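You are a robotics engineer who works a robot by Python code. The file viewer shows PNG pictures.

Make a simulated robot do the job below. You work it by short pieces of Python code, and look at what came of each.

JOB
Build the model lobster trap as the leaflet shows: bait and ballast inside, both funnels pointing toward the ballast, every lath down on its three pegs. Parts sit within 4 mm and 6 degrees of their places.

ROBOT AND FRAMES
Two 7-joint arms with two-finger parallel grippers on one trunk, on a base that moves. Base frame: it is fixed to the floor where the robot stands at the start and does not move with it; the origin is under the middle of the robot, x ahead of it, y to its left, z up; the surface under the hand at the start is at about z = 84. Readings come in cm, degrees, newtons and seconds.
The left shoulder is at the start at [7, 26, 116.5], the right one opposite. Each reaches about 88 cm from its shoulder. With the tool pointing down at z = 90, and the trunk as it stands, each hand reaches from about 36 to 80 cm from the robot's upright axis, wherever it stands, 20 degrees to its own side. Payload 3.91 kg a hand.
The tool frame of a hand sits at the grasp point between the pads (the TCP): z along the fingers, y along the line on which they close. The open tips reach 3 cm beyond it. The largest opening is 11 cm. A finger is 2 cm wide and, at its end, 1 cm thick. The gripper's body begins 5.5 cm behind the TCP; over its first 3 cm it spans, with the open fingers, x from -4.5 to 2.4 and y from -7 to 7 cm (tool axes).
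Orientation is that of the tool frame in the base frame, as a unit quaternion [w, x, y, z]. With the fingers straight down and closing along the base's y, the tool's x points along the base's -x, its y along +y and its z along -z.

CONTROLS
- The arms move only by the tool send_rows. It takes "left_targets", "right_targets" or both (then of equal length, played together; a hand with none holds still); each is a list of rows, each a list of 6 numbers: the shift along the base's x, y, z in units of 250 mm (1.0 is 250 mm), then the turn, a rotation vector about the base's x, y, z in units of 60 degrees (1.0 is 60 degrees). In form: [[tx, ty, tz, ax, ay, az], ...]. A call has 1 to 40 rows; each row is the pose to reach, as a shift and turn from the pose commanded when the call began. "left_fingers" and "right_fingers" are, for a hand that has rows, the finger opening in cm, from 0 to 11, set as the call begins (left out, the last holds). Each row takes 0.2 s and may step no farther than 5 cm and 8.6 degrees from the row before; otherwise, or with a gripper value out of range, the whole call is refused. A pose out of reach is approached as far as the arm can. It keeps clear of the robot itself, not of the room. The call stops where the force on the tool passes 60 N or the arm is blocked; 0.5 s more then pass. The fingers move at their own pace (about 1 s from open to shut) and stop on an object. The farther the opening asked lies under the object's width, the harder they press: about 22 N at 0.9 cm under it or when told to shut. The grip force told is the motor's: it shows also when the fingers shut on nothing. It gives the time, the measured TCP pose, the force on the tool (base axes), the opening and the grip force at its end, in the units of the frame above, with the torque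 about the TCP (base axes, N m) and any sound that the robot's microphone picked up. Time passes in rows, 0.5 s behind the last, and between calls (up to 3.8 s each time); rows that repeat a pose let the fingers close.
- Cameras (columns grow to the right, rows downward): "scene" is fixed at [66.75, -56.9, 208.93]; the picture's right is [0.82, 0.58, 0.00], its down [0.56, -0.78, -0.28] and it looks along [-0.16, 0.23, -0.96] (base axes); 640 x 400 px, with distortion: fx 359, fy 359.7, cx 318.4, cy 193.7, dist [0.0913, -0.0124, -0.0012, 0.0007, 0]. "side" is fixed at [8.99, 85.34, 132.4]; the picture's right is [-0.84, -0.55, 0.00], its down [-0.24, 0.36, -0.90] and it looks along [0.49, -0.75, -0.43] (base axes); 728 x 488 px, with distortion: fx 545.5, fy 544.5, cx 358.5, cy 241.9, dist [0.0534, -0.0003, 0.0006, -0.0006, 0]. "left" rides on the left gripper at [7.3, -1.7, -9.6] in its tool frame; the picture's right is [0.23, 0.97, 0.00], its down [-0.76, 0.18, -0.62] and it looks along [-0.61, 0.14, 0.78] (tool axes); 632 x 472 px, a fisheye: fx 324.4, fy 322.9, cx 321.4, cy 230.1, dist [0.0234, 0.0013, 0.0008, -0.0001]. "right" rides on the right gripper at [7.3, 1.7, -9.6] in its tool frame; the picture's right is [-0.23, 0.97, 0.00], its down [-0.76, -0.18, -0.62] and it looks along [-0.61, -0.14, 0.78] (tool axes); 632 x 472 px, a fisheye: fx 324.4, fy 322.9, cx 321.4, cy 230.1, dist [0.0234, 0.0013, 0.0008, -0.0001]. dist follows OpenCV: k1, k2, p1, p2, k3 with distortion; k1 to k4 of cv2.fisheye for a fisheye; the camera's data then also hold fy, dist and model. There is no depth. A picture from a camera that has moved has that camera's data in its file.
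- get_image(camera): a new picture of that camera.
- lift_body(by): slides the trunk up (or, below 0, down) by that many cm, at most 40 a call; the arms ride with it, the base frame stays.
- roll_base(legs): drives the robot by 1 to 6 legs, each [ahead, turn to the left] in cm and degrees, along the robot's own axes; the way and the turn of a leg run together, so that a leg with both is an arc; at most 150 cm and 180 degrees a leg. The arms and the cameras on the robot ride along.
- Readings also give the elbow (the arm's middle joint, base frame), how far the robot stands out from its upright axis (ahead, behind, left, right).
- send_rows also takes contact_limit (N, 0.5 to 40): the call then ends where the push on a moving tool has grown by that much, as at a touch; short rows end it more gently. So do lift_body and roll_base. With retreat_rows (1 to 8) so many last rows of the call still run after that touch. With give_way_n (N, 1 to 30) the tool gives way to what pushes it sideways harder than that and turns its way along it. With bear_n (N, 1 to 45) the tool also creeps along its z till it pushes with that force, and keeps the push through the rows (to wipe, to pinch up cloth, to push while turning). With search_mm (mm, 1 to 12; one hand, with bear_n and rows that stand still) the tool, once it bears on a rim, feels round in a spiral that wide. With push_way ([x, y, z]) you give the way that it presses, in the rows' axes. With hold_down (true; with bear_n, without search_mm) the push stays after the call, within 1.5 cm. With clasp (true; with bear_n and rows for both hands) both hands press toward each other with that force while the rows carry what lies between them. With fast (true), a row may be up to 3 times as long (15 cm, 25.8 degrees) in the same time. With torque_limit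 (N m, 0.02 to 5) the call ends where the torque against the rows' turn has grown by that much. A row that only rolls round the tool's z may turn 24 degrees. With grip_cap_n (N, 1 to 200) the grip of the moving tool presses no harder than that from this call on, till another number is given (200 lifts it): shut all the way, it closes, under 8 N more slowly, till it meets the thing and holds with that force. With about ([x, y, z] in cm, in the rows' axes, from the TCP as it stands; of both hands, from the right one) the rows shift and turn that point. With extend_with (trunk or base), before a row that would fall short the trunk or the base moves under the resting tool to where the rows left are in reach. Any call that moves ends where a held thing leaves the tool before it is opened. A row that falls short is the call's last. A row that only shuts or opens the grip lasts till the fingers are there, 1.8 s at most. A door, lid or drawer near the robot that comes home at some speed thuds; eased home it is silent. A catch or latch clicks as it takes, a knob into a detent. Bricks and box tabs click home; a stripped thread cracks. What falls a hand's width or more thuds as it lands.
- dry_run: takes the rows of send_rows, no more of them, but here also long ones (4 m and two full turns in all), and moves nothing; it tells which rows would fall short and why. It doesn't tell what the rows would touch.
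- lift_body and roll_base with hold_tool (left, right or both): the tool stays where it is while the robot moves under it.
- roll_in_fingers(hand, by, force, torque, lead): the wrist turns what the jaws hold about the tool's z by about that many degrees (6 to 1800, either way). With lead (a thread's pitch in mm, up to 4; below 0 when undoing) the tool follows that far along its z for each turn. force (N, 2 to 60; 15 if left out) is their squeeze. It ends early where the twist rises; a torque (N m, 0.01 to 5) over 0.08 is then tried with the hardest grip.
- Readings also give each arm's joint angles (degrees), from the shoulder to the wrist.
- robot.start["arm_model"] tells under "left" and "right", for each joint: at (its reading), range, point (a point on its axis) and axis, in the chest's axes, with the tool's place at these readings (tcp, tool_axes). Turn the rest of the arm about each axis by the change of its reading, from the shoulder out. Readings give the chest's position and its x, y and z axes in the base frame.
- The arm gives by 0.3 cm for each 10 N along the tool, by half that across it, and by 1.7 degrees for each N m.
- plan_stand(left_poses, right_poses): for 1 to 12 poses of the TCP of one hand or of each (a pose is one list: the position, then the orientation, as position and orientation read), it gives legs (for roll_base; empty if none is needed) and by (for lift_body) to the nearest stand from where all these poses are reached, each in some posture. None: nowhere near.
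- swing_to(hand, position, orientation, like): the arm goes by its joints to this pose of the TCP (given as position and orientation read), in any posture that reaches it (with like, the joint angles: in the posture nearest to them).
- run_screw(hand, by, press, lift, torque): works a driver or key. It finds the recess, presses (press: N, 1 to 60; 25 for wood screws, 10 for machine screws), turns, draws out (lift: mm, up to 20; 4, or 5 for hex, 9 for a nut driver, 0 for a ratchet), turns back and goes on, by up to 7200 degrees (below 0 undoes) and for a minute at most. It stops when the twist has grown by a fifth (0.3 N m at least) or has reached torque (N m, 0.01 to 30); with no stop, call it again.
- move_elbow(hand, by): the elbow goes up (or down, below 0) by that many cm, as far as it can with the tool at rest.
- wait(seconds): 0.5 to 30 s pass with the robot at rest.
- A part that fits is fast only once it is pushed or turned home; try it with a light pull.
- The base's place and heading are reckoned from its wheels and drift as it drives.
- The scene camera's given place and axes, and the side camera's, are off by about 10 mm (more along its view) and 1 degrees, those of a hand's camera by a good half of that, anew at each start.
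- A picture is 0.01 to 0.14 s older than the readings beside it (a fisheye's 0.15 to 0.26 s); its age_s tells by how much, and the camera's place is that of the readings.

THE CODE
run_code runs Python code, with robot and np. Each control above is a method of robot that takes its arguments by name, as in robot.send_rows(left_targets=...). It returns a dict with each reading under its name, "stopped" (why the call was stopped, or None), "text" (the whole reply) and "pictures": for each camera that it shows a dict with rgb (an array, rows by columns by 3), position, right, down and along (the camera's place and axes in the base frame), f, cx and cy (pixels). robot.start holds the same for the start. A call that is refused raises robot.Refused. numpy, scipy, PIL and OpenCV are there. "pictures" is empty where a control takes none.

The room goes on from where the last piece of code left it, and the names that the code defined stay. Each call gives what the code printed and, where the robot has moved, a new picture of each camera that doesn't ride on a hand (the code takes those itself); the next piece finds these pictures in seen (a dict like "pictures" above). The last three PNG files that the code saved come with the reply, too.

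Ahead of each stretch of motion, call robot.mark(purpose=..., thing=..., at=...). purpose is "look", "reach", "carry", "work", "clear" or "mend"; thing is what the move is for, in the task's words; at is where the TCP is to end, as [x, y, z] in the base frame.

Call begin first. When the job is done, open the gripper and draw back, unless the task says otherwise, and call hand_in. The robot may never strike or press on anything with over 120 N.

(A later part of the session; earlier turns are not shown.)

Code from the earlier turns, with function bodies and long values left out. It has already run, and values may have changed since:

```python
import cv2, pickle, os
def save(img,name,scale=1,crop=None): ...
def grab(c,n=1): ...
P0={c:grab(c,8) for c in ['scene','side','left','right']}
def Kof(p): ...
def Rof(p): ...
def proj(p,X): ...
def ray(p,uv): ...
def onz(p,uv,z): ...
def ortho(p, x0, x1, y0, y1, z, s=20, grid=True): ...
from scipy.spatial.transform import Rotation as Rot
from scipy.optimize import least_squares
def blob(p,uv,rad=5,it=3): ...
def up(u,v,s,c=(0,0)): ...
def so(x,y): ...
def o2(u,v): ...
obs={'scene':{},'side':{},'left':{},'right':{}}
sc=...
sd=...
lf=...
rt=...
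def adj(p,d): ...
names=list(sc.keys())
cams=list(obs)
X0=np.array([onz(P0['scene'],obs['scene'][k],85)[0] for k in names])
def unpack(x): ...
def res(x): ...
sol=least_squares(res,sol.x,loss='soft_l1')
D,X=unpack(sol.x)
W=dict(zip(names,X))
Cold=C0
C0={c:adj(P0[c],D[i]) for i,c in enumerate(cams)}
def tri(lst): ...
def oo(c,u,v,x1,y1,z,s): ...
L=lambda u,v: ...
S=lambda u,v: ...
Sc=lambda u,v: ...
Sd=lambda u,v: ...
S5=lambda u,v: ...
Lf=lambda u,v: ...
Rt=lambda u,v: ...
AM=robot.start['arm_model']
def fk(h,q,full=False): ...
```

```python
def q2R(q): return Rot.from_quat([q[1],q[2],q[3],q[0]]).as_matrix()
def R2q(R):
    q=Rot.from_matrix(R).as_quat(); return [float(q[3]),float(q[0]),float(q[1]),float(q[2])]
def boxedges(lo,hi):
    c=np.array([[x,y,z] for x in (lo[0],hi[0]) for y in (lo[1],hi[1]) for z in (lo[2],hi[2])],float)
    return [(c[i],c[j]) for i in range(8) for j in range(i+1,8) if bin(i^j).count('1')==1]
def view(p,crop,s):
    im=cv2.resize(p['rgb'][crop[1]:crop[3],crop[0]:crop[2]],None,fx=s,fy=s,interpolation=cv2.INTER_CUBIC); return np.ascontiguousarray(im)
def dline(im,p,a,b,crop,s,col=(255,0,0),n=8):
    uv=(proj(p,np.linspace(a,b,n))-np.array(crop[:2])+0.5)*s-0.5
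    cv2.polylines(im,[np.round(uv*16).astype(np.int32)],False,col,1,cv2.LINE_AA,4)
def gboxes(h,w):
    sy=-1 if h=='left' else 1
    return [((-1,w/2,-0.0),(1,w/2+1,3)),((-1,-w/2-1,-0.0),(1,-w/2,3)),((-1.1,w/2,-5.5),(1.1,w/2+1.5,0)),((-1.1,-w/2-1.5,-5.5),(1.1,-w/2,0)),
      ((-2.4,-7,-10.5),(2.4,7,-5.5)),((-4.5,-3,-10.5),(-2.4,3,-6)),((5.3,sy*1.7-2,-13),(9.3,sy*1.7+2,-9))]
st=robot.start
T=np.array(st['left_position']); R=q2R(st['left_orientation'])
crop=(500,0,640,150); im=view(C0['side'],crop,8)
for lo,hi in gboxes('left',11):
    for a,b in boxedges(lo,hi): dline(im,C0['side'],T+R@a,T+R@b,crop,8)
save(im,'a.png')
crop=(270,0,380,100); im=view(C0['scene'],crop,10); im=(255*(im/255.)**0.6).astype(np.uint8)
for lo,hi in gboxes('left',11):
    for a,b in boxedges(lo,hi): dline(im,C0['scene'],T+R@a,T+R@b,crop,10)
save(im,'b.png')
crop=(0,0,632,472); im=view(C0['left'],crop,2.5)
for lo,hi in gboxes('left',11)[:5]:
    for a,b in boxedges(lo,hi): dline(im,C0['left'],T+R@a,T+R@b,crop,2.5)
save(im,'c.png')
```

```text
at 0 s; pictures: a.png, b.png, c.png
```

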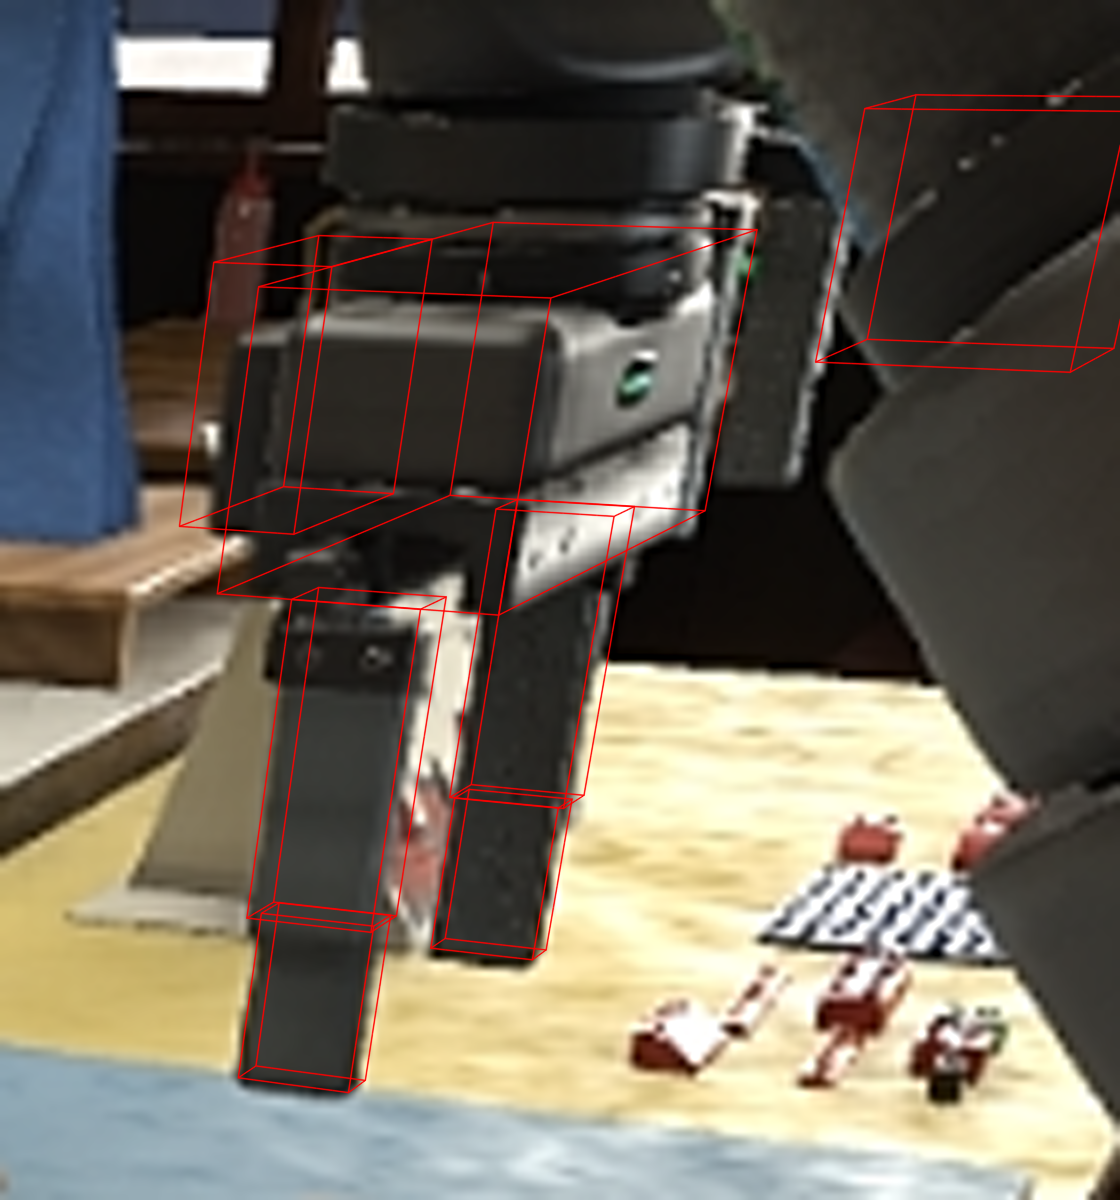

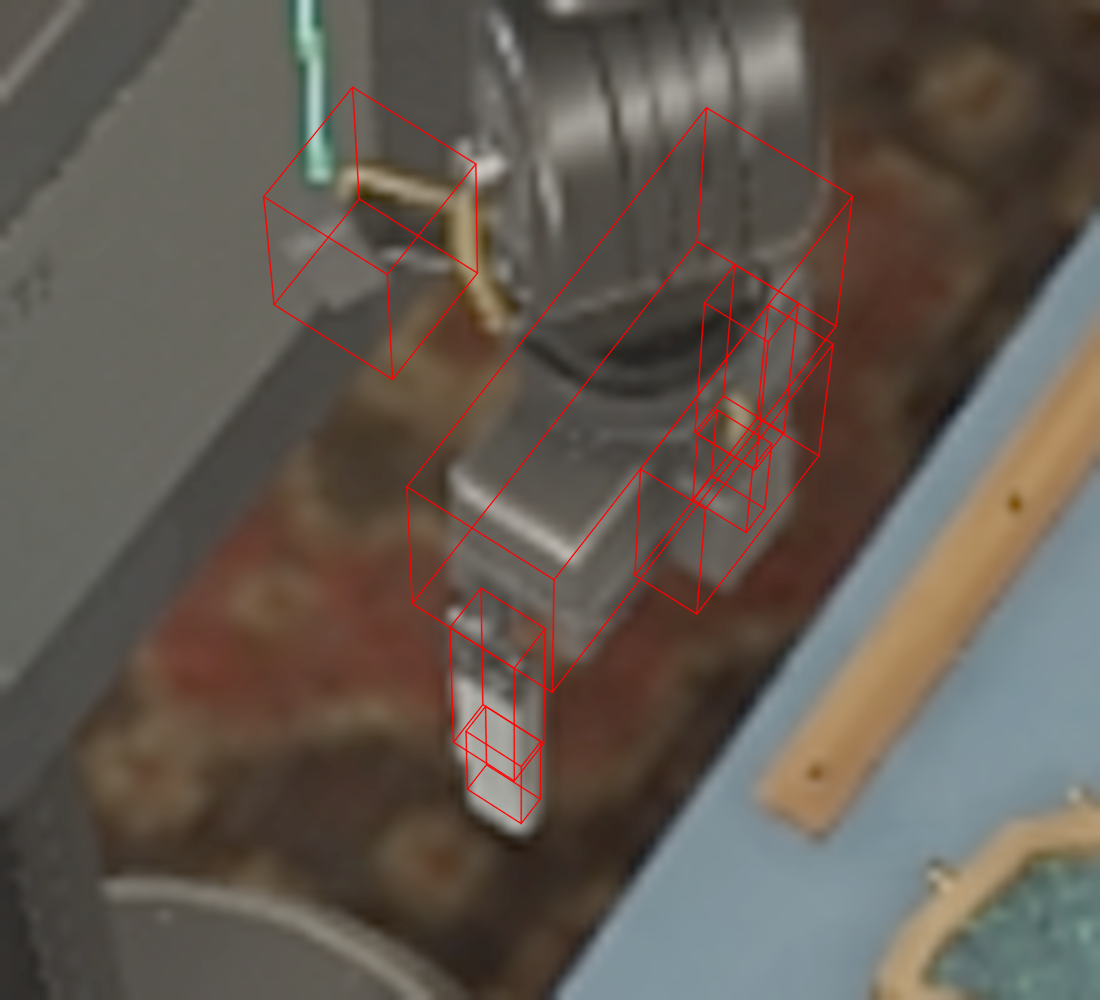

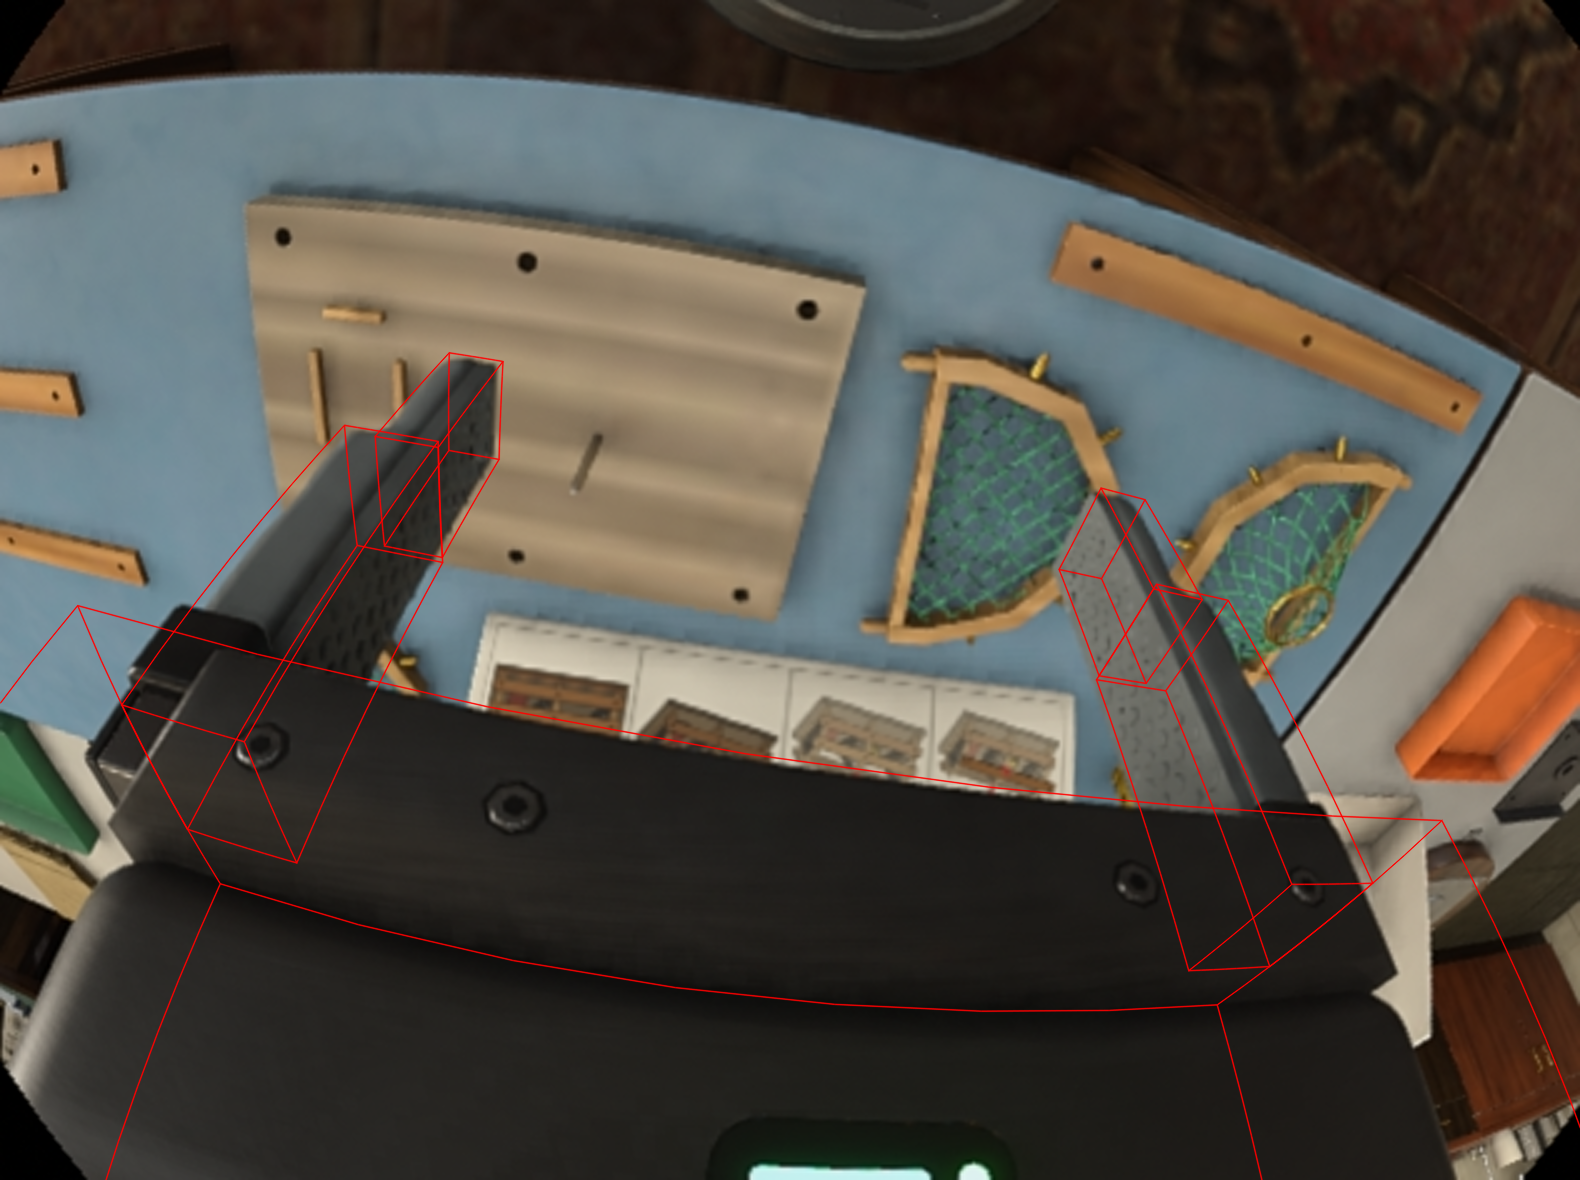

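```python
def rv(a,deg):
    a=np.array(a,float); a=a/np.linalg.norm(a); t=np.radians(deg); K=np.array([[0,-a[2],a[1]],[a[2],0,-a[0]],[-a[1],a[0],0]])
    return np.eye(3)+np.sin(t)*K+(1-np.cos(t))*K@K
def Rz(d): return rv([0,0,1],d)
def unit(v): v=np.array(v,float); return v/np.linalg.norm(v)
_A={h:(np.array([unit(a) for a in AM[h]['axis']]),np.array(AM[h]['point']),np.array(AM[h]['at']),np.array(AM[h]['tcp']),np.array(AM[h]['tool_axes']).T,np.array(AM[h]['range'])) for h in AM}
_K={h:[np.array([[0,-a[2],a[1]],[a[2],0,-a[0]],[-a[1],a[0],0]]) for a in _A[h][0]] for h in AM}
_K2={h:[k@k for k in _K[h]] for h in AM}
I3=np.eye(3)
def fk(h,q):
    ax,pt,at,tcp,ta,rg=_A[h]; R=I3; t=np.zeros(3); pts=np.zeros((7,3)); axs=np.zeros((7,3)); d=np.radians(q-at); s=np.sin(d); c=1-np.cos(d)
    for i in range(7):
        pts[i]=R@pt[i]+t; axs[i]=R@ax[i]
        R=R@(I3+s[i]*_K[h][i]+c[i]*_K2[h][i]); t=pts[i]-R@pt[i]
    return R@tcp+t,R@ta,pts,axs
def logR(R):
    v=np.array([R[2,1]-R[1,2],R[0,2]-R[2,0],R[1,0]-R[0,1]])/2; s=np.linalg.norm(v); c=(np.trace(R)-1)/2
    if s<1e-6: return v if c>0 else Rot.from_matrix(R).as_rotvec()
    return v/s*np.arctan2(s,c)
def ik(h,T,R,q0,stand=(0,0,0,116.5),it=60,center=0.0):
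    Rs=Rz(stand[2]); o=np.array([stand[0],stand[1],stand[3]]); Tc=Rs.T@(T-o); Rc=Rs.T@R
    rg=_A[h][5]; lo=rg[:,0]+2; hi=rg[:,1]-2; q=np.clip(np.array(q0,float),lo,hi); mid=rg.mean(1); hw=(rg[:,1]-rg[:,0])/2
    for k in range(it):
        t,r,pts,axs=fk(h,q); e=np.r_[Tc-t,20*logR(Rc@r.T)]; n=np.linalg.norm(e)
        if n<0.02 and (center==0 or k>25): break
        J=np.r_[np.cross(axs,t-pts).T,20*axs.T]
        if n>10: e=e*10/n
        free=np.ones(7)
        for _ in range(2):
            Jf=J*free; Ji=Jf.T@np.linalg.inv(Jf@Jf.T+0.5*np.eye(6)); dq=np.degrees(Ji@e)
            if center and k<it-15:
                u=(q-mid)/hw; dq=dq+(np.eye(7)-Ji@Jf)@(-center*u**5*free)
            bad=((q<=lo)&(dq<0))|((q>=hi)&(dq>0))
            if not bad.any(): break
            free[bad]=0
        q=np.clip(q+dq,lo,hi)
    t,r,pts,axs=fk(h,q); n=np.linalg.norm(np.r_[Tc-t,20*logR(Rc@r.T)])
    return q,n,pts@Rs.T+o,axs@Rs.T
rng=np.random.default_rng(0)
def ikall(h,T,R,stand=(0,0,0,116.5),n=12):
    rg=_A[h][5]; out=[]
    for i in range(n):
        q,e,pts,axs=ik(h,T,R,rng.uniform(rg[:,0],rg[:,1]),stand,70,15)
        if e<0.1 and not any(np.abs(q-o[0]).max()<12 for o in out): out.append((q,np.minimum(q-rg[:,0],rg[:,1]-q).min(),pts,axs))
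    return sorted(out,key=lambda o:-o[1])
def frame(z,y=None,x=None):
    z=unit(z)
    if y is not None: y=np.array(y,float); y=unit(y-z*(y@z)); x=np.cross(y,z)
    else: x=np.array(x,float); x=unit(x-z*(x@z)); y=np.cross(z,x)
    return np.c_[x,y,z]
RD=frame([0,0,-1],y=[0,1,0])
state=dict(robot.start)
CMD={h:(np.array(state[h+'_position']),q2R(state[h+'_orientation'])) for h in ['left','right']}
def torows(h,path):
    T0,R0=CMD[h]
    return [list(map(float,np.r_[(T-T0)/25,np.degrees(Rot.from_matrix(R@R0.T).as_rotvec())/60])) for T,R in path]
r=robot.dry_run(left_targets=torows('left',[(np.array([50,20,112.]),RD),(np.array([69,35.6,100.]),RD),(np.array([69,35.6,88.]),RD)]))
print(r)
for o in ikall('left',np.array([69,35.6,88.]),RD): print(o[0],o[1],o[2][3])
print('chest',onz(C0['scene'],[up(690,168,4,(70,0))],130),tri([(C0['scene'],up(755,375,4,(70,0))),(C0['scene'],up(755,376,4,(70,0)))])[1])
for z in (85,90,95,100): print(z,onz(C0['scene'],[up(755,375,4,(70,0))],z),onz(C0['side'],[up(815,1400,5,(480,0))],z))
for z in (20,25,30,35): print(z,onz(C0['scene'],[up(770,540,4,(70,0)),up(862,428,4,(70,0))],z).tolist())
```

```text
{'stopped': None, 'text': 'left hand would fall short: row 1, 2, 3 (row 1: joint 3, 7 at its end (1 is at the shoulder); short by 5.7 cm and 0.0 degrees; another posture of the arm reaches the last pose; with extend_with the robot looks for a place from which the rows are in reach)', 'left hand would fall short': 'row 1, 2, 3 (row 1: joint 3, 7 at its end (1 is at the shoulder); short by 5.7 cm and 0.0 degrees; another posture of the arm reaches the last pose; with extend_with the robot looks for a place from which the rows are in reach)', 'pictures': {}}
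[  93.71    4.16  128.46   28.14   72.97   35.53 -126.53] 11.031315013749335 [ 44.59  31.21 117.01]
[ 77.58  15.81  -3.78  10.46 -77.63 -82.78  62.85] 6.372652627772965 [ 43.26  36.16 111.69]
chest [[ 16.68 -19.92 130.  ]] [0.1, 0.2]
85 [[  6.46 -12.75  85.  ]] [[ 14.78 -10.44  85.  ]]
90 [[  8.91 -14.54  90.  ]] [[14.21 -0.29 90.  ]]
95 [[ 11.37 -16.32  95.  ]] [[13.64  9.87 95.  ]]
100 [[ 13.82 -18.11 100.  ]] [[ 13.06  20.02 100.  ]]
20 [[-8.138205159752559, -8.682677857961863, 20.0], [-7.790357619981165, 12.720659161830135, 20.0]]
25 [[-6.142894535345604, -9.961737003428645, 25.0], [-5.804240460011414, 10.875918804823165, 25.0]]
30 [[-4.147583910938621, -11.240796148895441, 30.0], [-3.8181233000416483, 9.031178447816195, 30.0]]
35 [[-2.1522732865316527, -12.51985529436223, 35.0], [-1.832006140071897, 7.186438090809226, 35.0]]
at 0 s; pictures: scene, side
```

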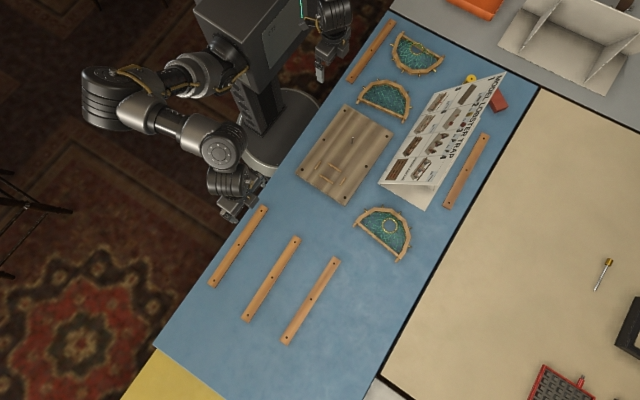

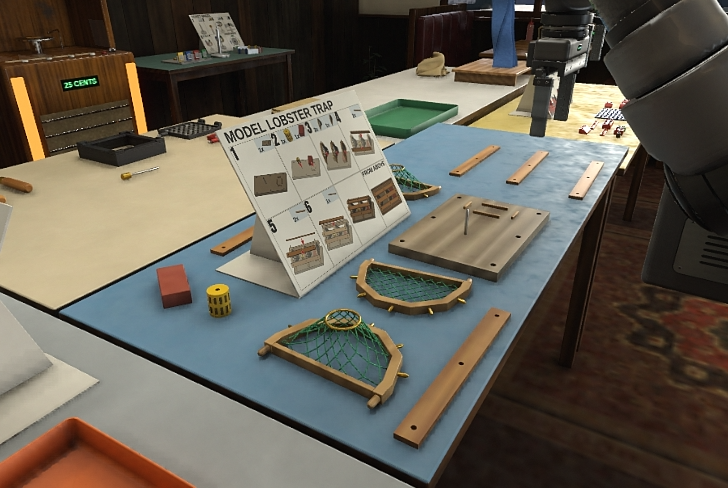

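```python
ZT=83.93
def seg(a,b,d=0.5):
    a=np.array(a,float); b=np.array(b,float); return np.linspace(a,b,max(2,int(np.linalg.norm(b-a)/d)+1))
HP=dict(vc=2.6,ao=9.45,ai=8.1,th=1.6,rp=10.85,fu=9.22,fl=1.9,bar=0.9)
def hn(phi): return np.array([np.sin(np.radians(phi)),np.cos(np.radians(phi)),0])
def he(phi): return np.array([np.cos(np.radians(phi)),-np.sin(np.radians(phi)),0])
def hpoly(a,v0):
    r=a/np.cos(np.radians(18)); c=np.array([0,HP['vc'],0])
    return np.array([[-r,v0,0]]+[c+r*hn(p) for p in range(-90,91,36)]+[[r,v0,0]])
def hoop_pts(funnel,net=True):
    o=[]; c=np.array([0,HP['vc'],0])
    for a,v0 in ((HP['ao'],0),(HP['ai'],HP['bar'])):
        pl=hpoly(a,v0)
        for w in (-.8,.8):
            for i in range(len(pl)): o.append(seg(pl[i],pl[(i+1)%len(pl)],0.7)+[0,0,w])
    for p in range(-72,73,36): o.append(seg(c+HP['ao']*hn(p),c+HP['rp']*hn(p)))
    for s in (-1,1): o.append(seg([s*HP['fu'],0,0],[s*HP['fu'],-HP['fl'],0]))
    if funnel: o.append(np.array([[2.5*np.cos(a),5.5+2.5*np.sin(a),5.2] for a in np.arange(0,6.28,.3)]))
    return np.vstack(o)
def boxpts(lo,hi,d=1.0): return np.vstack([seg(a,b,d) for a,b in boxedges(lo,hi)])
def tf(Pz,X): return np.asarray(X)@Pz[1].T+Pz[0]
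def mul(A,B): return (A[0]+A[1]@B[0],A[1]@B[1])
def inv(A): return (-A[1].T@A[0],A[1].T)
BASE=(np.mean([W[k] for k in ['nL','nM','nR','fL','fM','fR']],0),Rz(1.02))
SP=13.94
HR=np.c_[[1,0,0],[0,0,1],[0,-1,0]].astype(float)
def hoop_place(i): return mul(BASE,(np.array([0,SP*i,0.]),HR))
F1=(np.array([46.35,39.45,ZT+.8]),Rz(180-0.84))
NN=(np.array([48.0,8.85,ZT+.8]),Rz(7.7))
F2=(np.array([73.8,-33.6,ZT+.8]),Rz(-5.5))
def lath_pose(l):
    d=W[l+'1']-W[l+'3']; return (np.r_[W[l+'2'][:2],ZT],Rz(np.degrees(np.arctan2(-d[0],d[1]))))
LATH={l:lath_pose(l) for l in 'ABCDE'}
def lath_place(phi): return mul(BASE,(np.array([0,0,HP['vc']])+HP['ao']*np.array([np.sin(np.radians(phi)),0,np.cos(np.radians(phi))]),rv([0,1,0],phi)))
LPTS=boxpts((-1.6,-16,0),(1.6,16,.8))
lBL,lBR,lTR,lTL=map(np.array,([60.87,25.79,84.3],[62.9,-16.08,84.3],[78.13,-15.73,110.2],[75.93,26.24,110.3]))
LEAF=np.vstack([seg(lBL+(lTL-lBL)*t,lBR+(lTR-lBR)*t,1.5) for t in np.linspace(0,1,21)]+[seg([80.2,26.3,84.2],[81.8,-15.2,84.2],1.5)])
GB={h:None for h in ['left','right']}
def gboxes(h,w):
    sy=-1 if h=='left' else 1
    return [((-1.05,w/2,0.3),(1.05,w/2+1,3)),((-1.05,-w/2-1,0.3),(1.05,-w/2,3)),((-1.2,w/2,-5.5),(1.2,w/2+1.6,0.3)),((-1.2,-w/2-1.6,-5.5),(1.2,-w/2,0.3)),
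      ((-2.4,-5.7,-10.5),(2.4,5.7,-5.5)),((-4.5,-2.7,-10.5),(-2.4,2.7,-5.8)),((3,sy*1.7-1.7,-13),(9.3,sy*1.7+1.7,-8.6)),((-3.6,-3.6,-15),(3.6,3.6,-10.5))]
def sdbox(X,lo,hi):
    lo=np.array(lo); hi=np.array(hi); d=np.abs(X-(lo+hi)/2)-(hi-lo)/2
    return np.linalg.norm(np.maximum(d,0),axis=1)+np.minimum(d.max(1),0)
def gclear(h,T,R,w,X,first=4):
    Y=(X-T)@R; return [float(sdbox(Y,lo,hi).min()) for lo,hi in gboxes(h,w)[first:]]
def gfloor(h,T,R,w,first=4):
    return min((np.array([[x,y,z] for x in (lo[0],hi[0]) for y in (lo[1],hi[1]) for z in (lo[2],hi[2])])@R.T+T)[:,2].min() for lo,hi in gboxes(h,w)[first:])-ZT
def armsph(pts):
    c=np.vstack([np.linspace(pts[2],pts[3],5),np.linspace(pts[3],pts[4],6)[1:],pts[5:6]]); r=np.array([6.5,6,5,6,7.5,5,4.3,4.3,4.5,5.5,5.2]); return c,r
def aclear(pts,X):
    c,r=armsph(pts); return min((np.linalg.norm(X[None]-c[:,None],axis=2).min(1)-r).min(),(c[:,2]-r).min()-ZT)
def chestclear(pts,T,R,stand):
    c,r=armsph(pts); c=np.vstack([c[5:],T+R@[0,0,-9],T+R@[7.3,0,-10.5]]); r=np.r_[r[5:],6,2.5]
    Y=(c-[stand[0],stand[1],stand[3]])@Rz(stand[2]); return (sdbox(Y,(-15,-19,-18),(13.5,19,12))-r).min()
def evalp(h,T,R,w,X,stand,n=8):
    out=[]
    for q,m,pts,axs in ikall(h,T,R,stand,n):
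        out.append((q,m,aclear(pts,X),chestclear(pts,T,R,stand),pts[3]))
    return out
def show(tag,h,T,R,w,X,stand,n=8):
    print(tag,h,'grip clr %.1f floor %.1f'%(min(gclear(h,T,R,w,X)),gfloor(h,T,R,w)))
    for q,m,a,c,e in evalp(h,T,R,w,X,stand,n): print('    ',np.round(q).astype(int),'m%.0f arm%.1f chest%.1f'%(m,a,c),np.round(e))
def lath_grip(yg,a,flip):
    # a>0: wrist toward -y ; lath frame
    z=np.array([0,np.sin(np.radians(a)),-np.cos(np.radians(a))]); R=frame(z,x=[0,-1 if not flip else 1,0])
    T=np.array([0,yg,0.12+abs(np.sin(np.radians(a)))*1.0])-3*z
    return T,R
def hoop_grip(phi,s,t,flip):
    n=hn(phi); e=he(phi); z=-np.array([0,0,1.])*np.cos(np.radians(t))-e*np.sin(np.radians(t))
    R=frame(z,y=n*(-1 if flip else 1))
    tip=np.array([0,HP['vc'],0])+n*(HP['ao']+HP['ai'])/2+e*s+np.array([0,0,-0.8+0.12+abs(np.sin(np.radians(t)))])
    return tip-3*z,R
crop=(330,15,450,135); im=view(C0['scene'],crop,8)
def dpts(im,p,X,crop,s,col=(255,0,0)):
    for uv in (proj(p,X)-np.array(crop[:2])+0.5)*s-0.5: cv2.circle(im,(int(round(uv[0]*16)),int(round(uv[1]*16))),20,col,-1,cv2.LINE_AA,4)
dpts(im,C0['scene'],np.vstack([tf(F1,hoop_pts(1)),tf(NN,hoop_pts(0))]),crop,8); save(im,'a.png')
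crop=(340,190,430,280); im=view(C0['scene'],crop,10); dpts(im,C0['scene'],tf(F2,hoop_pts(1)),crop,10); save(im,'b.png')
crop=(245,245,485,420); im=view(C0['side'],crop,6); dpts(im,C0['side'],np.vstack([tf(F1,hoop_pts(1)),tf(NN,hoop_pts(0))]),crop,6); save(im,'c.png')
import time; t0=time.time()
TRAP=np.vstack([tf(hoop_place(i),hoop_pts(i>=0)) for i in (1,0,-1)]); ENV=np.vstack([LEAF,TRAP])
for stand in [(0,0,0,116.5),(15,0,0,120)]:
    print('== stand',stand)
    for yg,a,fl in [(-7,45,0),(-7,30,0)]:
        g=lath_grip(yg,a,fl)
        show('far72 %s'%[yg,a],'right',*mul(lath_place(72),g),4,ENV,stand)
        show('near72','right',*mul(lath_place(-72),g),4,ENV,stand)
        show('E','right',*mul(LATH['E'],g),4,ENV,stand)
print(time.time()-t0)
```

```text
== stand (0, 0, 0, 116.5)
far72 [-7, 45] right grip clr 3.8 floor 3.7
near72 right grip clr 3.8 floor 3.7
E right grip clr 3.4 floor 2.5
far72 [-7, 30] right grip clr 5.0 floor 4.2
near72 right grip clr 5.4 floor 4.2
E right grip clr 6.2 floor 6.0
== stand (15, 0, 0, 120)
far72 [-7, 45] right grip clr 3.8 floor 3.7
     [  88   34 -124   76  -57   84   75] m23 arm7.4 chest32.6 [ 55. -45. 117.]
near72 right grip clr 3.8 floor 3.7
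E right grip clr 3.4 floor 2.5
far72 [-7, 30] right grip clr 5.0 floor 4.2
     [  74   31 -124   64   74  113 -162] m2 arm4.2 chest31.6 [ 54. -43. 109.]
near72 right grip clr 5.4 floor 4.2
E right grip clr 6.2 floor 6.0
     [  70  -17   28   16   14  -83 -104] m6 arm-4.1 chest28.4 [ 57. -17. 110.]
     [  83   -9 -145   16  -14   65   77] m2 arm-3.6 chest29.4 [ 59. -18. 113.]
2.7671680450439453
at 0 s; pictures: a.png, b.png, c.png
```

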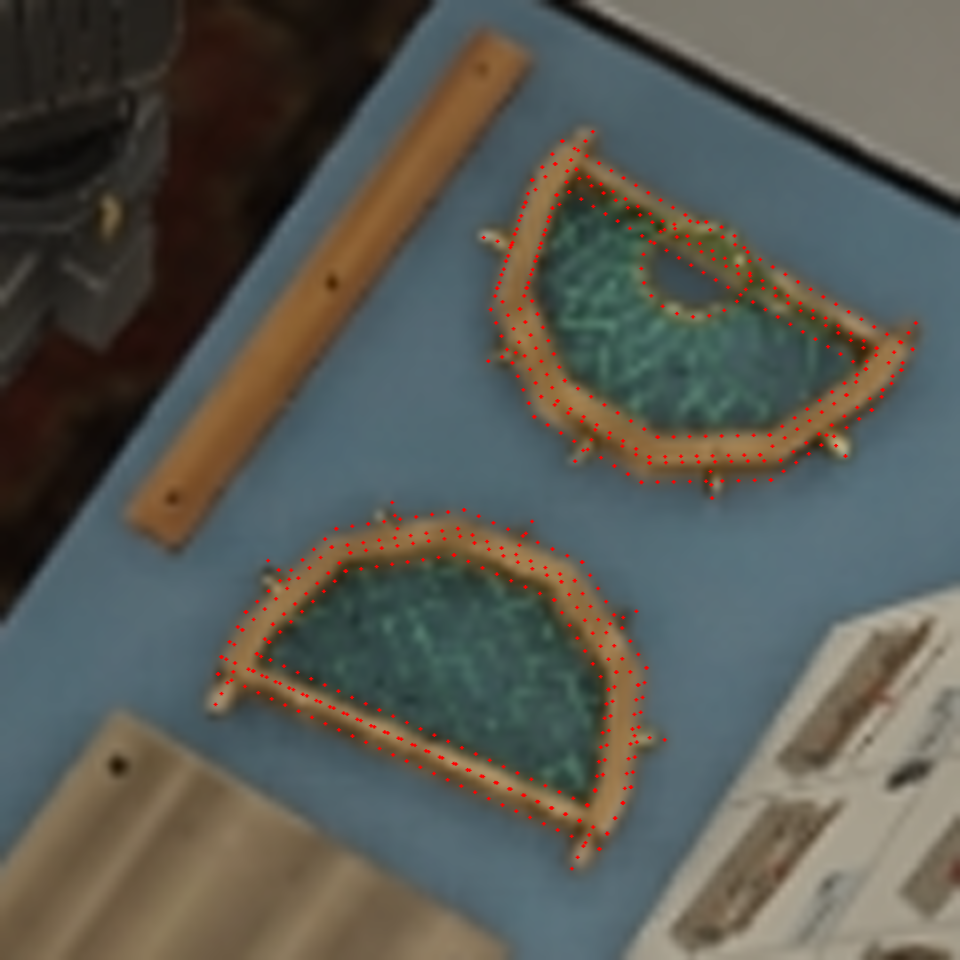

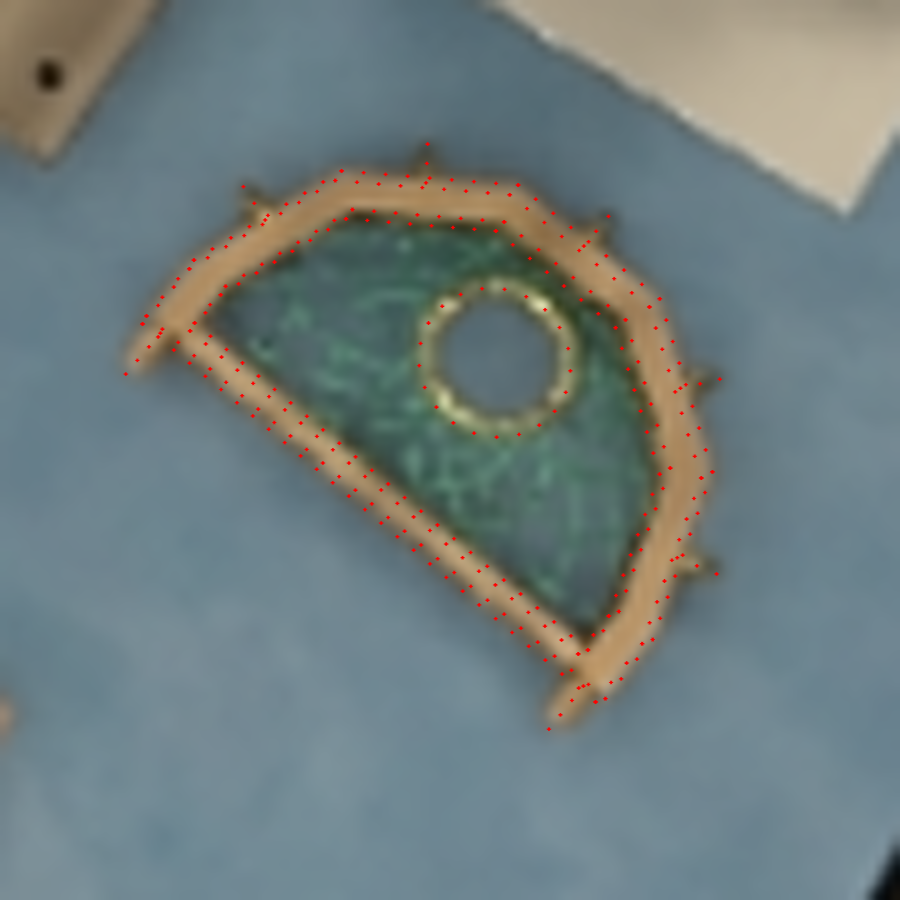

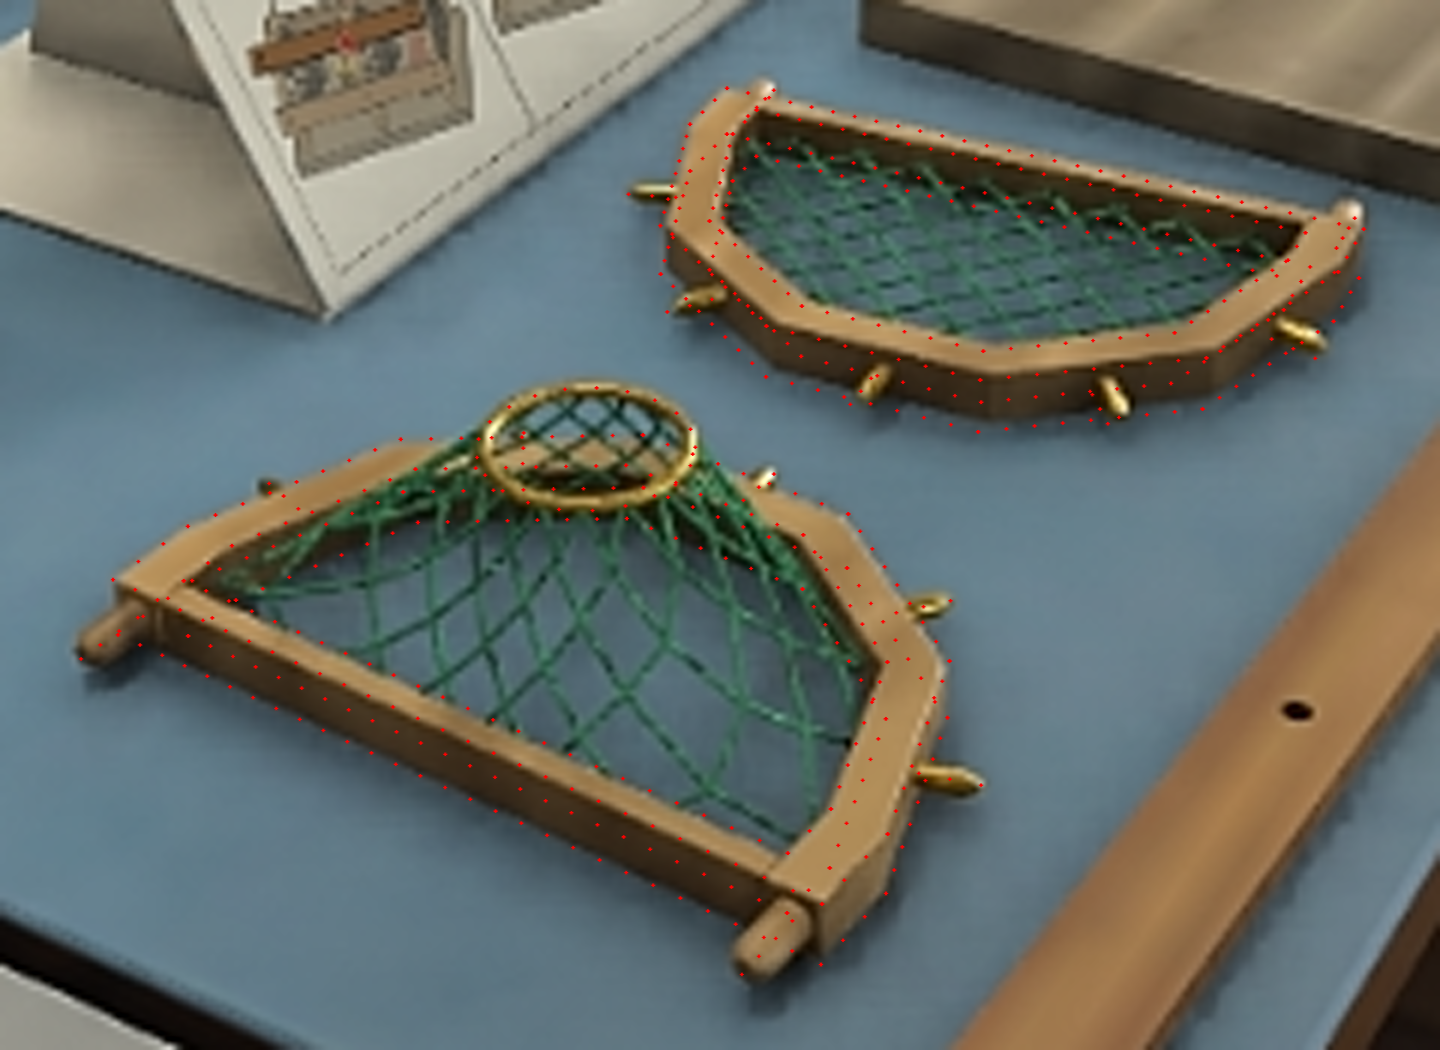

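```python
print(os.cpu_count())
from scipy.spatial import cKDTree
def bfk(h,Q):
    ax,pt,at,tcp,ta,rg=_A[h]; N=len(Q); R=np.tile(I3,(N,1,1)); t=np.zeros((N,3)); pts=np.zeros((N,7,3)); axs=np.zeros((N,7,3)); d=np.radians(Q-at); s=np.sin(d); c=1-np.cos(d)
    for i in range(7):
        pts[:,i]=R@pt[i]+t; axs[:,i]=R@ax[i]
        R=R@(I3+s[:,i,None,None]*_K[h][i]+c[:,i,None,None]*_K2[h][i]); t=pts[:,i]-R@pt[i]
    return R@tcp+t,R@ta,pts,axs
def bik(h,Tc,Rc,Q,it=45,center=15):
    rg=_A[h][5]; lo=rg[:,0]+2; hi=rg[:,1]-2; mid=rg.mean(1); hw=(rg[:,1]-rg[:,0])/2; Q=np.clip(Q,lo,hi)
    for k in range(it+1):
        t,r,pts,axs=bfk(h,Q); e=np.c_[Tc-t,20*Rot.from_matrix(Rc@r.transpose(0,2,1)).as_rotvec()]; n=np.linalg.norm(e,axis=1)
        if k==it: break
        J=np.concatenate([np.cross(axs,t[:,None]-pts),20*axs],2).transpose(0,2,1)
        e=e*np.minimum(1,14/np.maximum(n,1e-9))[:,None]
        z=-center*((Q-mid)/hw)**5*(k<it-8)
        w=np.ones_like(Q)
        for _ in range(2):
            Jf=J*w[:,None]; zz=np.radians(z)*w
            dq=np.degrees(zz+(Jf.transpose(0,2,1)@np.linalg.solve(Jf@Jf.transpose(0,2,1)+1.0*np.eye(6),(e-(Jf@zz[...,None])[...,0])[...,None]))[...,0])
            w=np.where(((Q<=lo)&(dq<0))|((Q>=hi)&(dq>0)),0,w)
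        Q=np.clip(Q+np.clip(dq,-30,30),lo,hi)
    return Q,n,pts
SR=np.array([6.5,6,5,6,7.5,5,4.3,4.3,4.5,5.5,5.2])
def beval(h,poses,stands,X,ns=8):
    rg=_A[h][5]; M=len(poses)
    Rs=np.array([Rz(s[2]) for s in stands]); o=np.array([[s[0],s[1],s[3]] for s in stands],float)
    T=np.array([p[0] for p in poses]); R=np.array([p[1] for p in poses])
    Tc=(Rs.transpose(0,2,1)@(T-o)[...,None])[...,0]; Rc=Rs.transpose(0,2,1)@R
    rep=lambda a:np.repeat(a,ns,0)
    Q0=rng.uniform(rg[:,0]*0.8,rg[:,1]*0.8,(M*ns,7)); Q0[:,0]=rng.uniform(0,120,M*ns); Q0[:,1]=rng.uniform(0,70,M*ns); Q0[:,3]=rng.uniform(40,110,M*ns)
    Q,n,pts=bik(h,rep(Tc),rep(Rc),Q0)
    c=np.concatenate([np.linspace(pts[:,2],pts[:,3],5,axis=1),np.linspace(pts[:,3],pts[:,4],6,axis=1)[:,1:],pts[:,5:6]],1)
    cw=c@rep(Rs).transpose(0,2,1)+rep(o)[:,None]
    d=cKDTree(X).query(cw.reshape(-1,3))[0].reshape(-1,11)-SR
    ac=np.minimum(d,np.where(cw[:,:,0]>22,cw[:,:,2]-SR-ZT,99)).min(1)
    cc=np.concatenate([c[:,4:],(rep(Tc)+rep(Rc)@[0,0,-9.])[:,None],(rep(Tc)+rep(Rc)@[7.3,0,-10.5])[:,None]],1)
    ch=(sdbox(cc.reshape(-1,3),(-15,-19,-18),(13.5,19,12)).reshape(-1,9)-np.r_[SR[4:],6,2.5]).min(1)
    m=np.minimum(Q-rg[:,0],rg[:,1]-Q).min(1)
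    sc=np.where(n<0.15,np.minimum(np.minimum(m,ac*4),np.minimum(ch*3,30)),-99).reshape(M,ns)
    b=sc.argmax(1); idx=np.arange(M)*ns+b
    return sc.max(1),Q[idx],sc,Q.reshape(M,ns,7)
t0=time.time()
xs=[-15,-8,0,8,14,20]; zs=[108,116.5,126,138]
stands=[(x,0,0,z) for x in xs for z in zs]
def table(tag,h,pose,X=None,w=4):
    X=ENV if X is None else X
    s=beval(h,[pose]*len(stands),stands,X)[0].reshape(len(xs),len(zs))
    print('%-28s %-5s g%4.1f '%(tag,h,min(min(gclear(h,*pose,w,X)),gfloor(h,*pose,w))),' | '.join(' '.join('%2d'%v if v>0 else ' .' for v in row) for row in s))
print(xs,zs)
for yg,a,fl in [(-7,45,0),(-4,45,0),(-3,20,0),(3,-45,1),(3,-25,1),(3,0,1),(3,0,0)]:
    for h in ['left','right']: table('near72 %s'%[yg,a,fl],h,mul(lath_place(-72),lath_grip(yg,a,fl)))
for yg,a,fl in [(-7,45,0),(-7,35,0),(-5,50,0)]:
    table('far72 %s'%[yg,a,fl],'right',mul(lath_place(72),lath_grip(yg,a,fl)))
    table('E','right',mul(LATH['E'],lath_grip(yg,a,fl)))
for yg,a,fl in [(7,-45,1),(7,-30,1),(4,-45,1),(10,-40,1)]:
    table('E %s'%[yg,a,fl],'left',mul(LATH['E'],lath_grip(yg,a,fl)))
    for p in (-36,36,0): table('   at %d'%p,'left',mul(lath_place(p),lath_grip(yg,a,fl)))
print(time.time()-t0)
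```

```text
2
[-15, -8, 0, 8, 14, 20] [108, 116.5, 126, 138]
near72 [-7, 45, 0]           left  g 3.7   .  .  .  . |  .  .  .  . |  .  .  .  . |  .  .  .  . |  .  .  .  . |  .  .  .  .
near72 [-7, 45, 0]           right g 3.7  12 20 29 29 |  .  9 23 29 |  .  . 14 29 |  .  .  8 29 |  .  .  6 29 |  .  .  6 29
near72 [-4, 45, 0]           left  g 3.7   .  .  .  . |  .  .  .  . |  .  .  .  . |  .  .  .  . |  .  .  .  . |  .  .  .  .
near72 [-4, 45, 0]           right g 3.7  10 18 29 29 |  .  7 21 29 |  .  . 12 29 |  .  .  6 29 |  .  .  4 29 |  .  .  5 25
near72 [-3, 20, 0]           left  g 4.4   .  .  .  . |  .  .  .  . |  .  .  .  . |  .  .  .  . |  .  .  .  . |  .  .  .  .
near72 [-3, 20, 0]           right g 4.4   .  7 20 30 |  .  . 11 30 |  .  .  4 27 |  .  .  . 25 |  .  .  . 25 |  .  .  2 27
near72 [3, -45, 1]           left  g 3.5  15 28 29 29 | 10 18 29 29 |  .  5 23 29 |  .  . 18 29 |  .  . 16 29 |  .  . 17 29
near72 [3, -45, 1]           right g 3.5   .  .  .  . |  .  .  .  . |  .  .  .  . |  .  .  .  . |  .  .  .  . |  .  .  .  .
near72 [3, -25, 1]           left  g 4.3  23 22 24 25 |  . 13 19 24 |  .  . 17 23 |  .  . 13 24 |  .  . 10 24 |  .  .  7 24
near72 [3, -25, 1]           right g 4.3   .  .  3  7 |  .  .  3  8 |  .  .  5  9 |  .  .  3 11 |  .  .  1  9 |  .  .  .  4
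near72 [3, 0, 1]             left  g 4.7   .  3 10  5 |  .  .  .  5 |  .  .  .  2 |  .  .  2  2 |  .  .  0  3 |  .  .  .  3
near72 [3, 0, 1]             right g 4.7   2  9 24 30 |  .  . 16 29 |  .  .  9 30 |  .  .  6 30 |  .  .  4 26 |  .  .  1 22
near72 [3, 0, 0]             left  g 4.7   .  2  8  4 |  .  .  .  5 |  .  .  .  2 |  .  .  2  . |  .  .  0  2 |  .  .  .  2
near72 [3, 0, 0]             right g 4.7   4  9 24 30 |  .  . 16 30 |  .  .  9 30 |  .  .  6 30 |  .  .  4 26 |  .  .  1 22
far72 [-7, 45, 0]            right g 3.7   .  .  .  . |  .  .  .  . |  .  .  .  . | 16 12 11  . | 27 21 14  9 | 24 23 23 14
E                            right g 2.5   .  .  .  . |  .  .  .  . |  .  .  .  . |  .  .  .  . |  .  .  .  . |  8  7  5  .
far72 [-7, 35, 0]            right g 4.0   .  .  .  . |  .  .  .  . |  .  .  .  . |  8  5  5  . |  8  5  2  2 | 22 20 16  3
E                            right g 4.9   .  .  .  . |  .  .  .  . |  .  .  .  . |  .  .  .  . |  .  .  .  . |  .  .  0  .
far72 [-5, 50, 0]            right g 3.2   .  .  .  . |  .  .  .  . |  8  5  .  . | 23 22 17  . | 27 27 27 15 | 27 26 26 25
E                            right g 1.2   .  .  .  . |  .  .  .  . |  .  .  .  . |  .  .  .  . |  .  .  .  . |  9  6  0  .
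E [7, -45, 1]                left  g 2.5   .  .  .  . |  .  .  .  . |  .  .  .  . |  .  .  .  . |  .  .  .  . |  9 10 12  .
   at -36                    left  g 3.8  30 30 30 30 | 17 19 25 30 |  3  4 12 26 |  .  .  2 18 |  .  .  . 13 |  .  .  . 11
   at 36                     left  g 3.8   .  .  .  . | 22 21 18  . | 29 29 29 24 | 29 29 29 29 | 29 29 29 29 | 21 23 29 29
   at 0                      left  g 3.8  30 30 30 30 | 30 30 30 30 | 30 30 30 30 | 16 15 19 30 |  6  5  9 22 |  .  .  . 14
E [7, -30, 1]                left  g 5.8   .  .  .  . |  .  .  .  . |  .  .  .  . |  .  .  .  . |  .  .  .  . |  .  .  .  .
   at -36                    left  g 5.4  26 27 30 30 |  . 20 25 30 |  6  6 12 25 |  .  .  3 17 |  .  .  .  8 |  .  .  .  6
   at 36                     left  g 5.4   .  .  .  . | 12 10  .  . | 22 22 19 12 |  . 28 27  . | 29 29 29 29 | 27 29 29 29
   at 0                      left  g 5.4  24 26 26  5 | 26 26 28 30 | 27 28 28 29 | 23 21 23 27 | 13 10 13 23 |  5  2  4 15
E [4, -45, 1]                left  g 2.4   .  .  .  . |  .  .  .  . |  .  .  .  . |  .  .  .  . |  .  .  .  . |  5  4  0  .
   at -36                    left  g 4.2  30 30 30 30 | 21 22 28 30 |  7  8 15 30 |  .  .  5 21 |  .  .  . 17 |  .  .  . 14
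   at 36                     left  g 4.2   .  .  .  . | 18 17 14  . | 30 30 28 20 | 30 30 30 30 | 30 30 30 30 | 24 24 30 29
   at 0                      left  g 4.2  30 30 30 26 |  . 30 30 30 | 30 30 30 30 | 20 19 23 30 | 10  8 12 25 |  2  .  4 17
E [10, -40, 1]               left  g 3.7   .  .  .  . |  .  .  .  . |  .  .  .  . |  .  .  .  . |  1  4  1  . |  9 12 12  0
   at -36                    left  g 5.5  29 29 30 30 | 14 15 21 30 |  .  2  8 22 |  .  .  . 14 |  .  .  . 10 |  .  .  .  7
   at 36                     left  g 5.5   .  .  .  . | 23 21 19  . |  . 28 28 24 | 29 29 29 29 | 29 29 29 29 | 21 22 28 29
   at 0                      left  g 5.5  30 30 30 30 | 30 30 30 30 | 30 30 30 30 | 15 14 17 28 |  5  3  6 18 |  .  .  . 10
7.151238441467285
at 0 s; pictures: none, as the robot has not moved
```

```python
BAITP=tf(BASE,np.vstack([[[1.8*np.cos(a),4.57+1.8*np.sin(a),z] for a in np.arange(0,6.28,.4) for z in (0,2,4.2)],[[0,4.57,5.4]]]))
BRICKP=tf(BASE,boxpts((-4.9,-9.24-2.2,0),(4.9,-9.24+2.2,2.6)))
BASEP=tf(BASE,np.array([[x,y,0] for x in np.linspace(-10.9,10.9,15) for y in np.linspace(-16.4,16.4,22)]))
IN=np.vstack([BAITP,BRICKP,BASEP,LEAF])
xs=[0,10,20]; zs=[116.5,126,138]; stands=[(x,0,0,z) for x in xs for z in zs]
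def fmt(s): return ' | '.join(' '.join('%2d'%v if v>0 else ' .' for v in row) for row in s.reshape(len(xs),len(zs)))
t0=time.time()
for nm,Hp,i,hs in [('F1',F1,1,['left','right']),('F2',F2,0,['right']),('N',NN,-1,['right','left'])]:
    Xp=np.vstack([IN]+[tf(hoop_place(j),hoop_pts(j>=0)) for j in (1,0,-1) if j>=i])
    Xk=np.vstack([IN,tf(Hp,hoop_pts(i>=0))]+[tf(hoop_place(j),hoop_pts(j>=0)) for j in (1,0,-1) if j>i])
    for h in hs:
        for phi,t in [(-72,0),(-72,-30),(-36,0),(-36,-25),(0,0),(0,25),(0,-25),(36,0),(36,25),(72,0),(72,30)]:
            for fl in (0,1):
                g=hoop_grip(phi,1.5 if phi<0 else -1.5,t,fl); a=mul(Hp,g); b=mul(hoop_place(i),g)
                ga=min(gclear(h,*a,3,Xk)); gb=min(gclear(h,*b,3,Xp))
                if min(ga,gb)<0.3: continue
                s=beval(h,[a]*9,stands,Xk,6)[0]; s2=beval(h,[b]*9,stands,Xp,6)[0]
                if np.minimum(s,s2).max()>3: print('%-3s %-5s %4d %4d %d g%4.1f %4.1f  '%(nm,h,phi,t,fl,ga,gb),fmt(s),' -> ',fmt(s2))
print(time.time()-t0)
```

```text
F2  right  -36    0 0 g 0.7  2.0    6 11  . | 11 11 11 | 11 11 11  ->  25 25 25 | 12 25 25 |  . 13 25
F2  right  -36    0 1 g 0.7  2.0    8 11  . | 11 11 11 | 11 11 11  ->  25 25 25 | 12 25 25 |  . 13 25
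F2  right    0    0 0 g 1.1  2.6    5  .  . |  5  5  5 |  .  5  5  ->   7 28 28 | 15 28 28 |  . 14 28
F2  right    0    0 1 g 1.1  2.6    5  .  . |  5  5  5 |  5  5  5  ->  28 28 28 | 15 28 28 |  . 14 28
F2  right    0   25 0 g 1.9  1.9    .  .  . |  .  8  . |  6  6  3  ->   2 26 26 | 26  . 26 | 13 26 26
F2  right    0   25 1 g 1.9  1.9    .  .  . |  .  2  . |  7  9  .  ->  26 26 26 | 26 26 26 | 13 25 26
F2  right   36    0 0 g 0.7  2.0    .  .  . | 10 11  . |  7  2  9  ->  10 20 24 |  2  . 25 |  .  . 25
F2  right   36    0 1 g 2.6  2.0    .  .  . | 11 11  . |  9 11 11  ->  25 25 25 | 25 25 25 |  9 22 25
N   right  -72    0 0 g 4.8  6.0    .  .  . |  .  .  6 |  .  .  9  ->  14 14 14 | 14 14 14 | 14 14 14
N   right  -72    0 1 g 7.0  5.9    .  .  . |  .  .  5 |  .  .  4  ->  14 14 14 | 14 14 14 | 14 14 14
N   right  -36    0 0 g 7.0  7.0    .  .  . |  .  .  . |  .  .  3  ->  29 29 29 |  . 29 29 | 13 26 29
N   right  -36  -25 0 g 5.6  4.8    5  7 12 |  .  . 15 |  .  .  8  ->   7  7  7 |  7  .  7 |  .  7  7
N   right  -36  -25 1 g 5.0  4.8    4  6 12 |  .  . 13 |  .  .  2  ->   7  7  7 |  7  7  7 |  7  7  7
N   right    0  -25 0 g 5.6  5.6    .  2  2 |  .  .  6 |  .  .  3  ->  28 30 30 | 13 26 30 |  4 18 30
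N   right    0  -25 1 g 5.2  5.2    .  2  3 |  .  .  6 |  .  .  4  ->  27 30 30 | 13 25 30 |  4 18 30
12.977074146270752
at 0 s; pictures: none, as the robot has not moved
```

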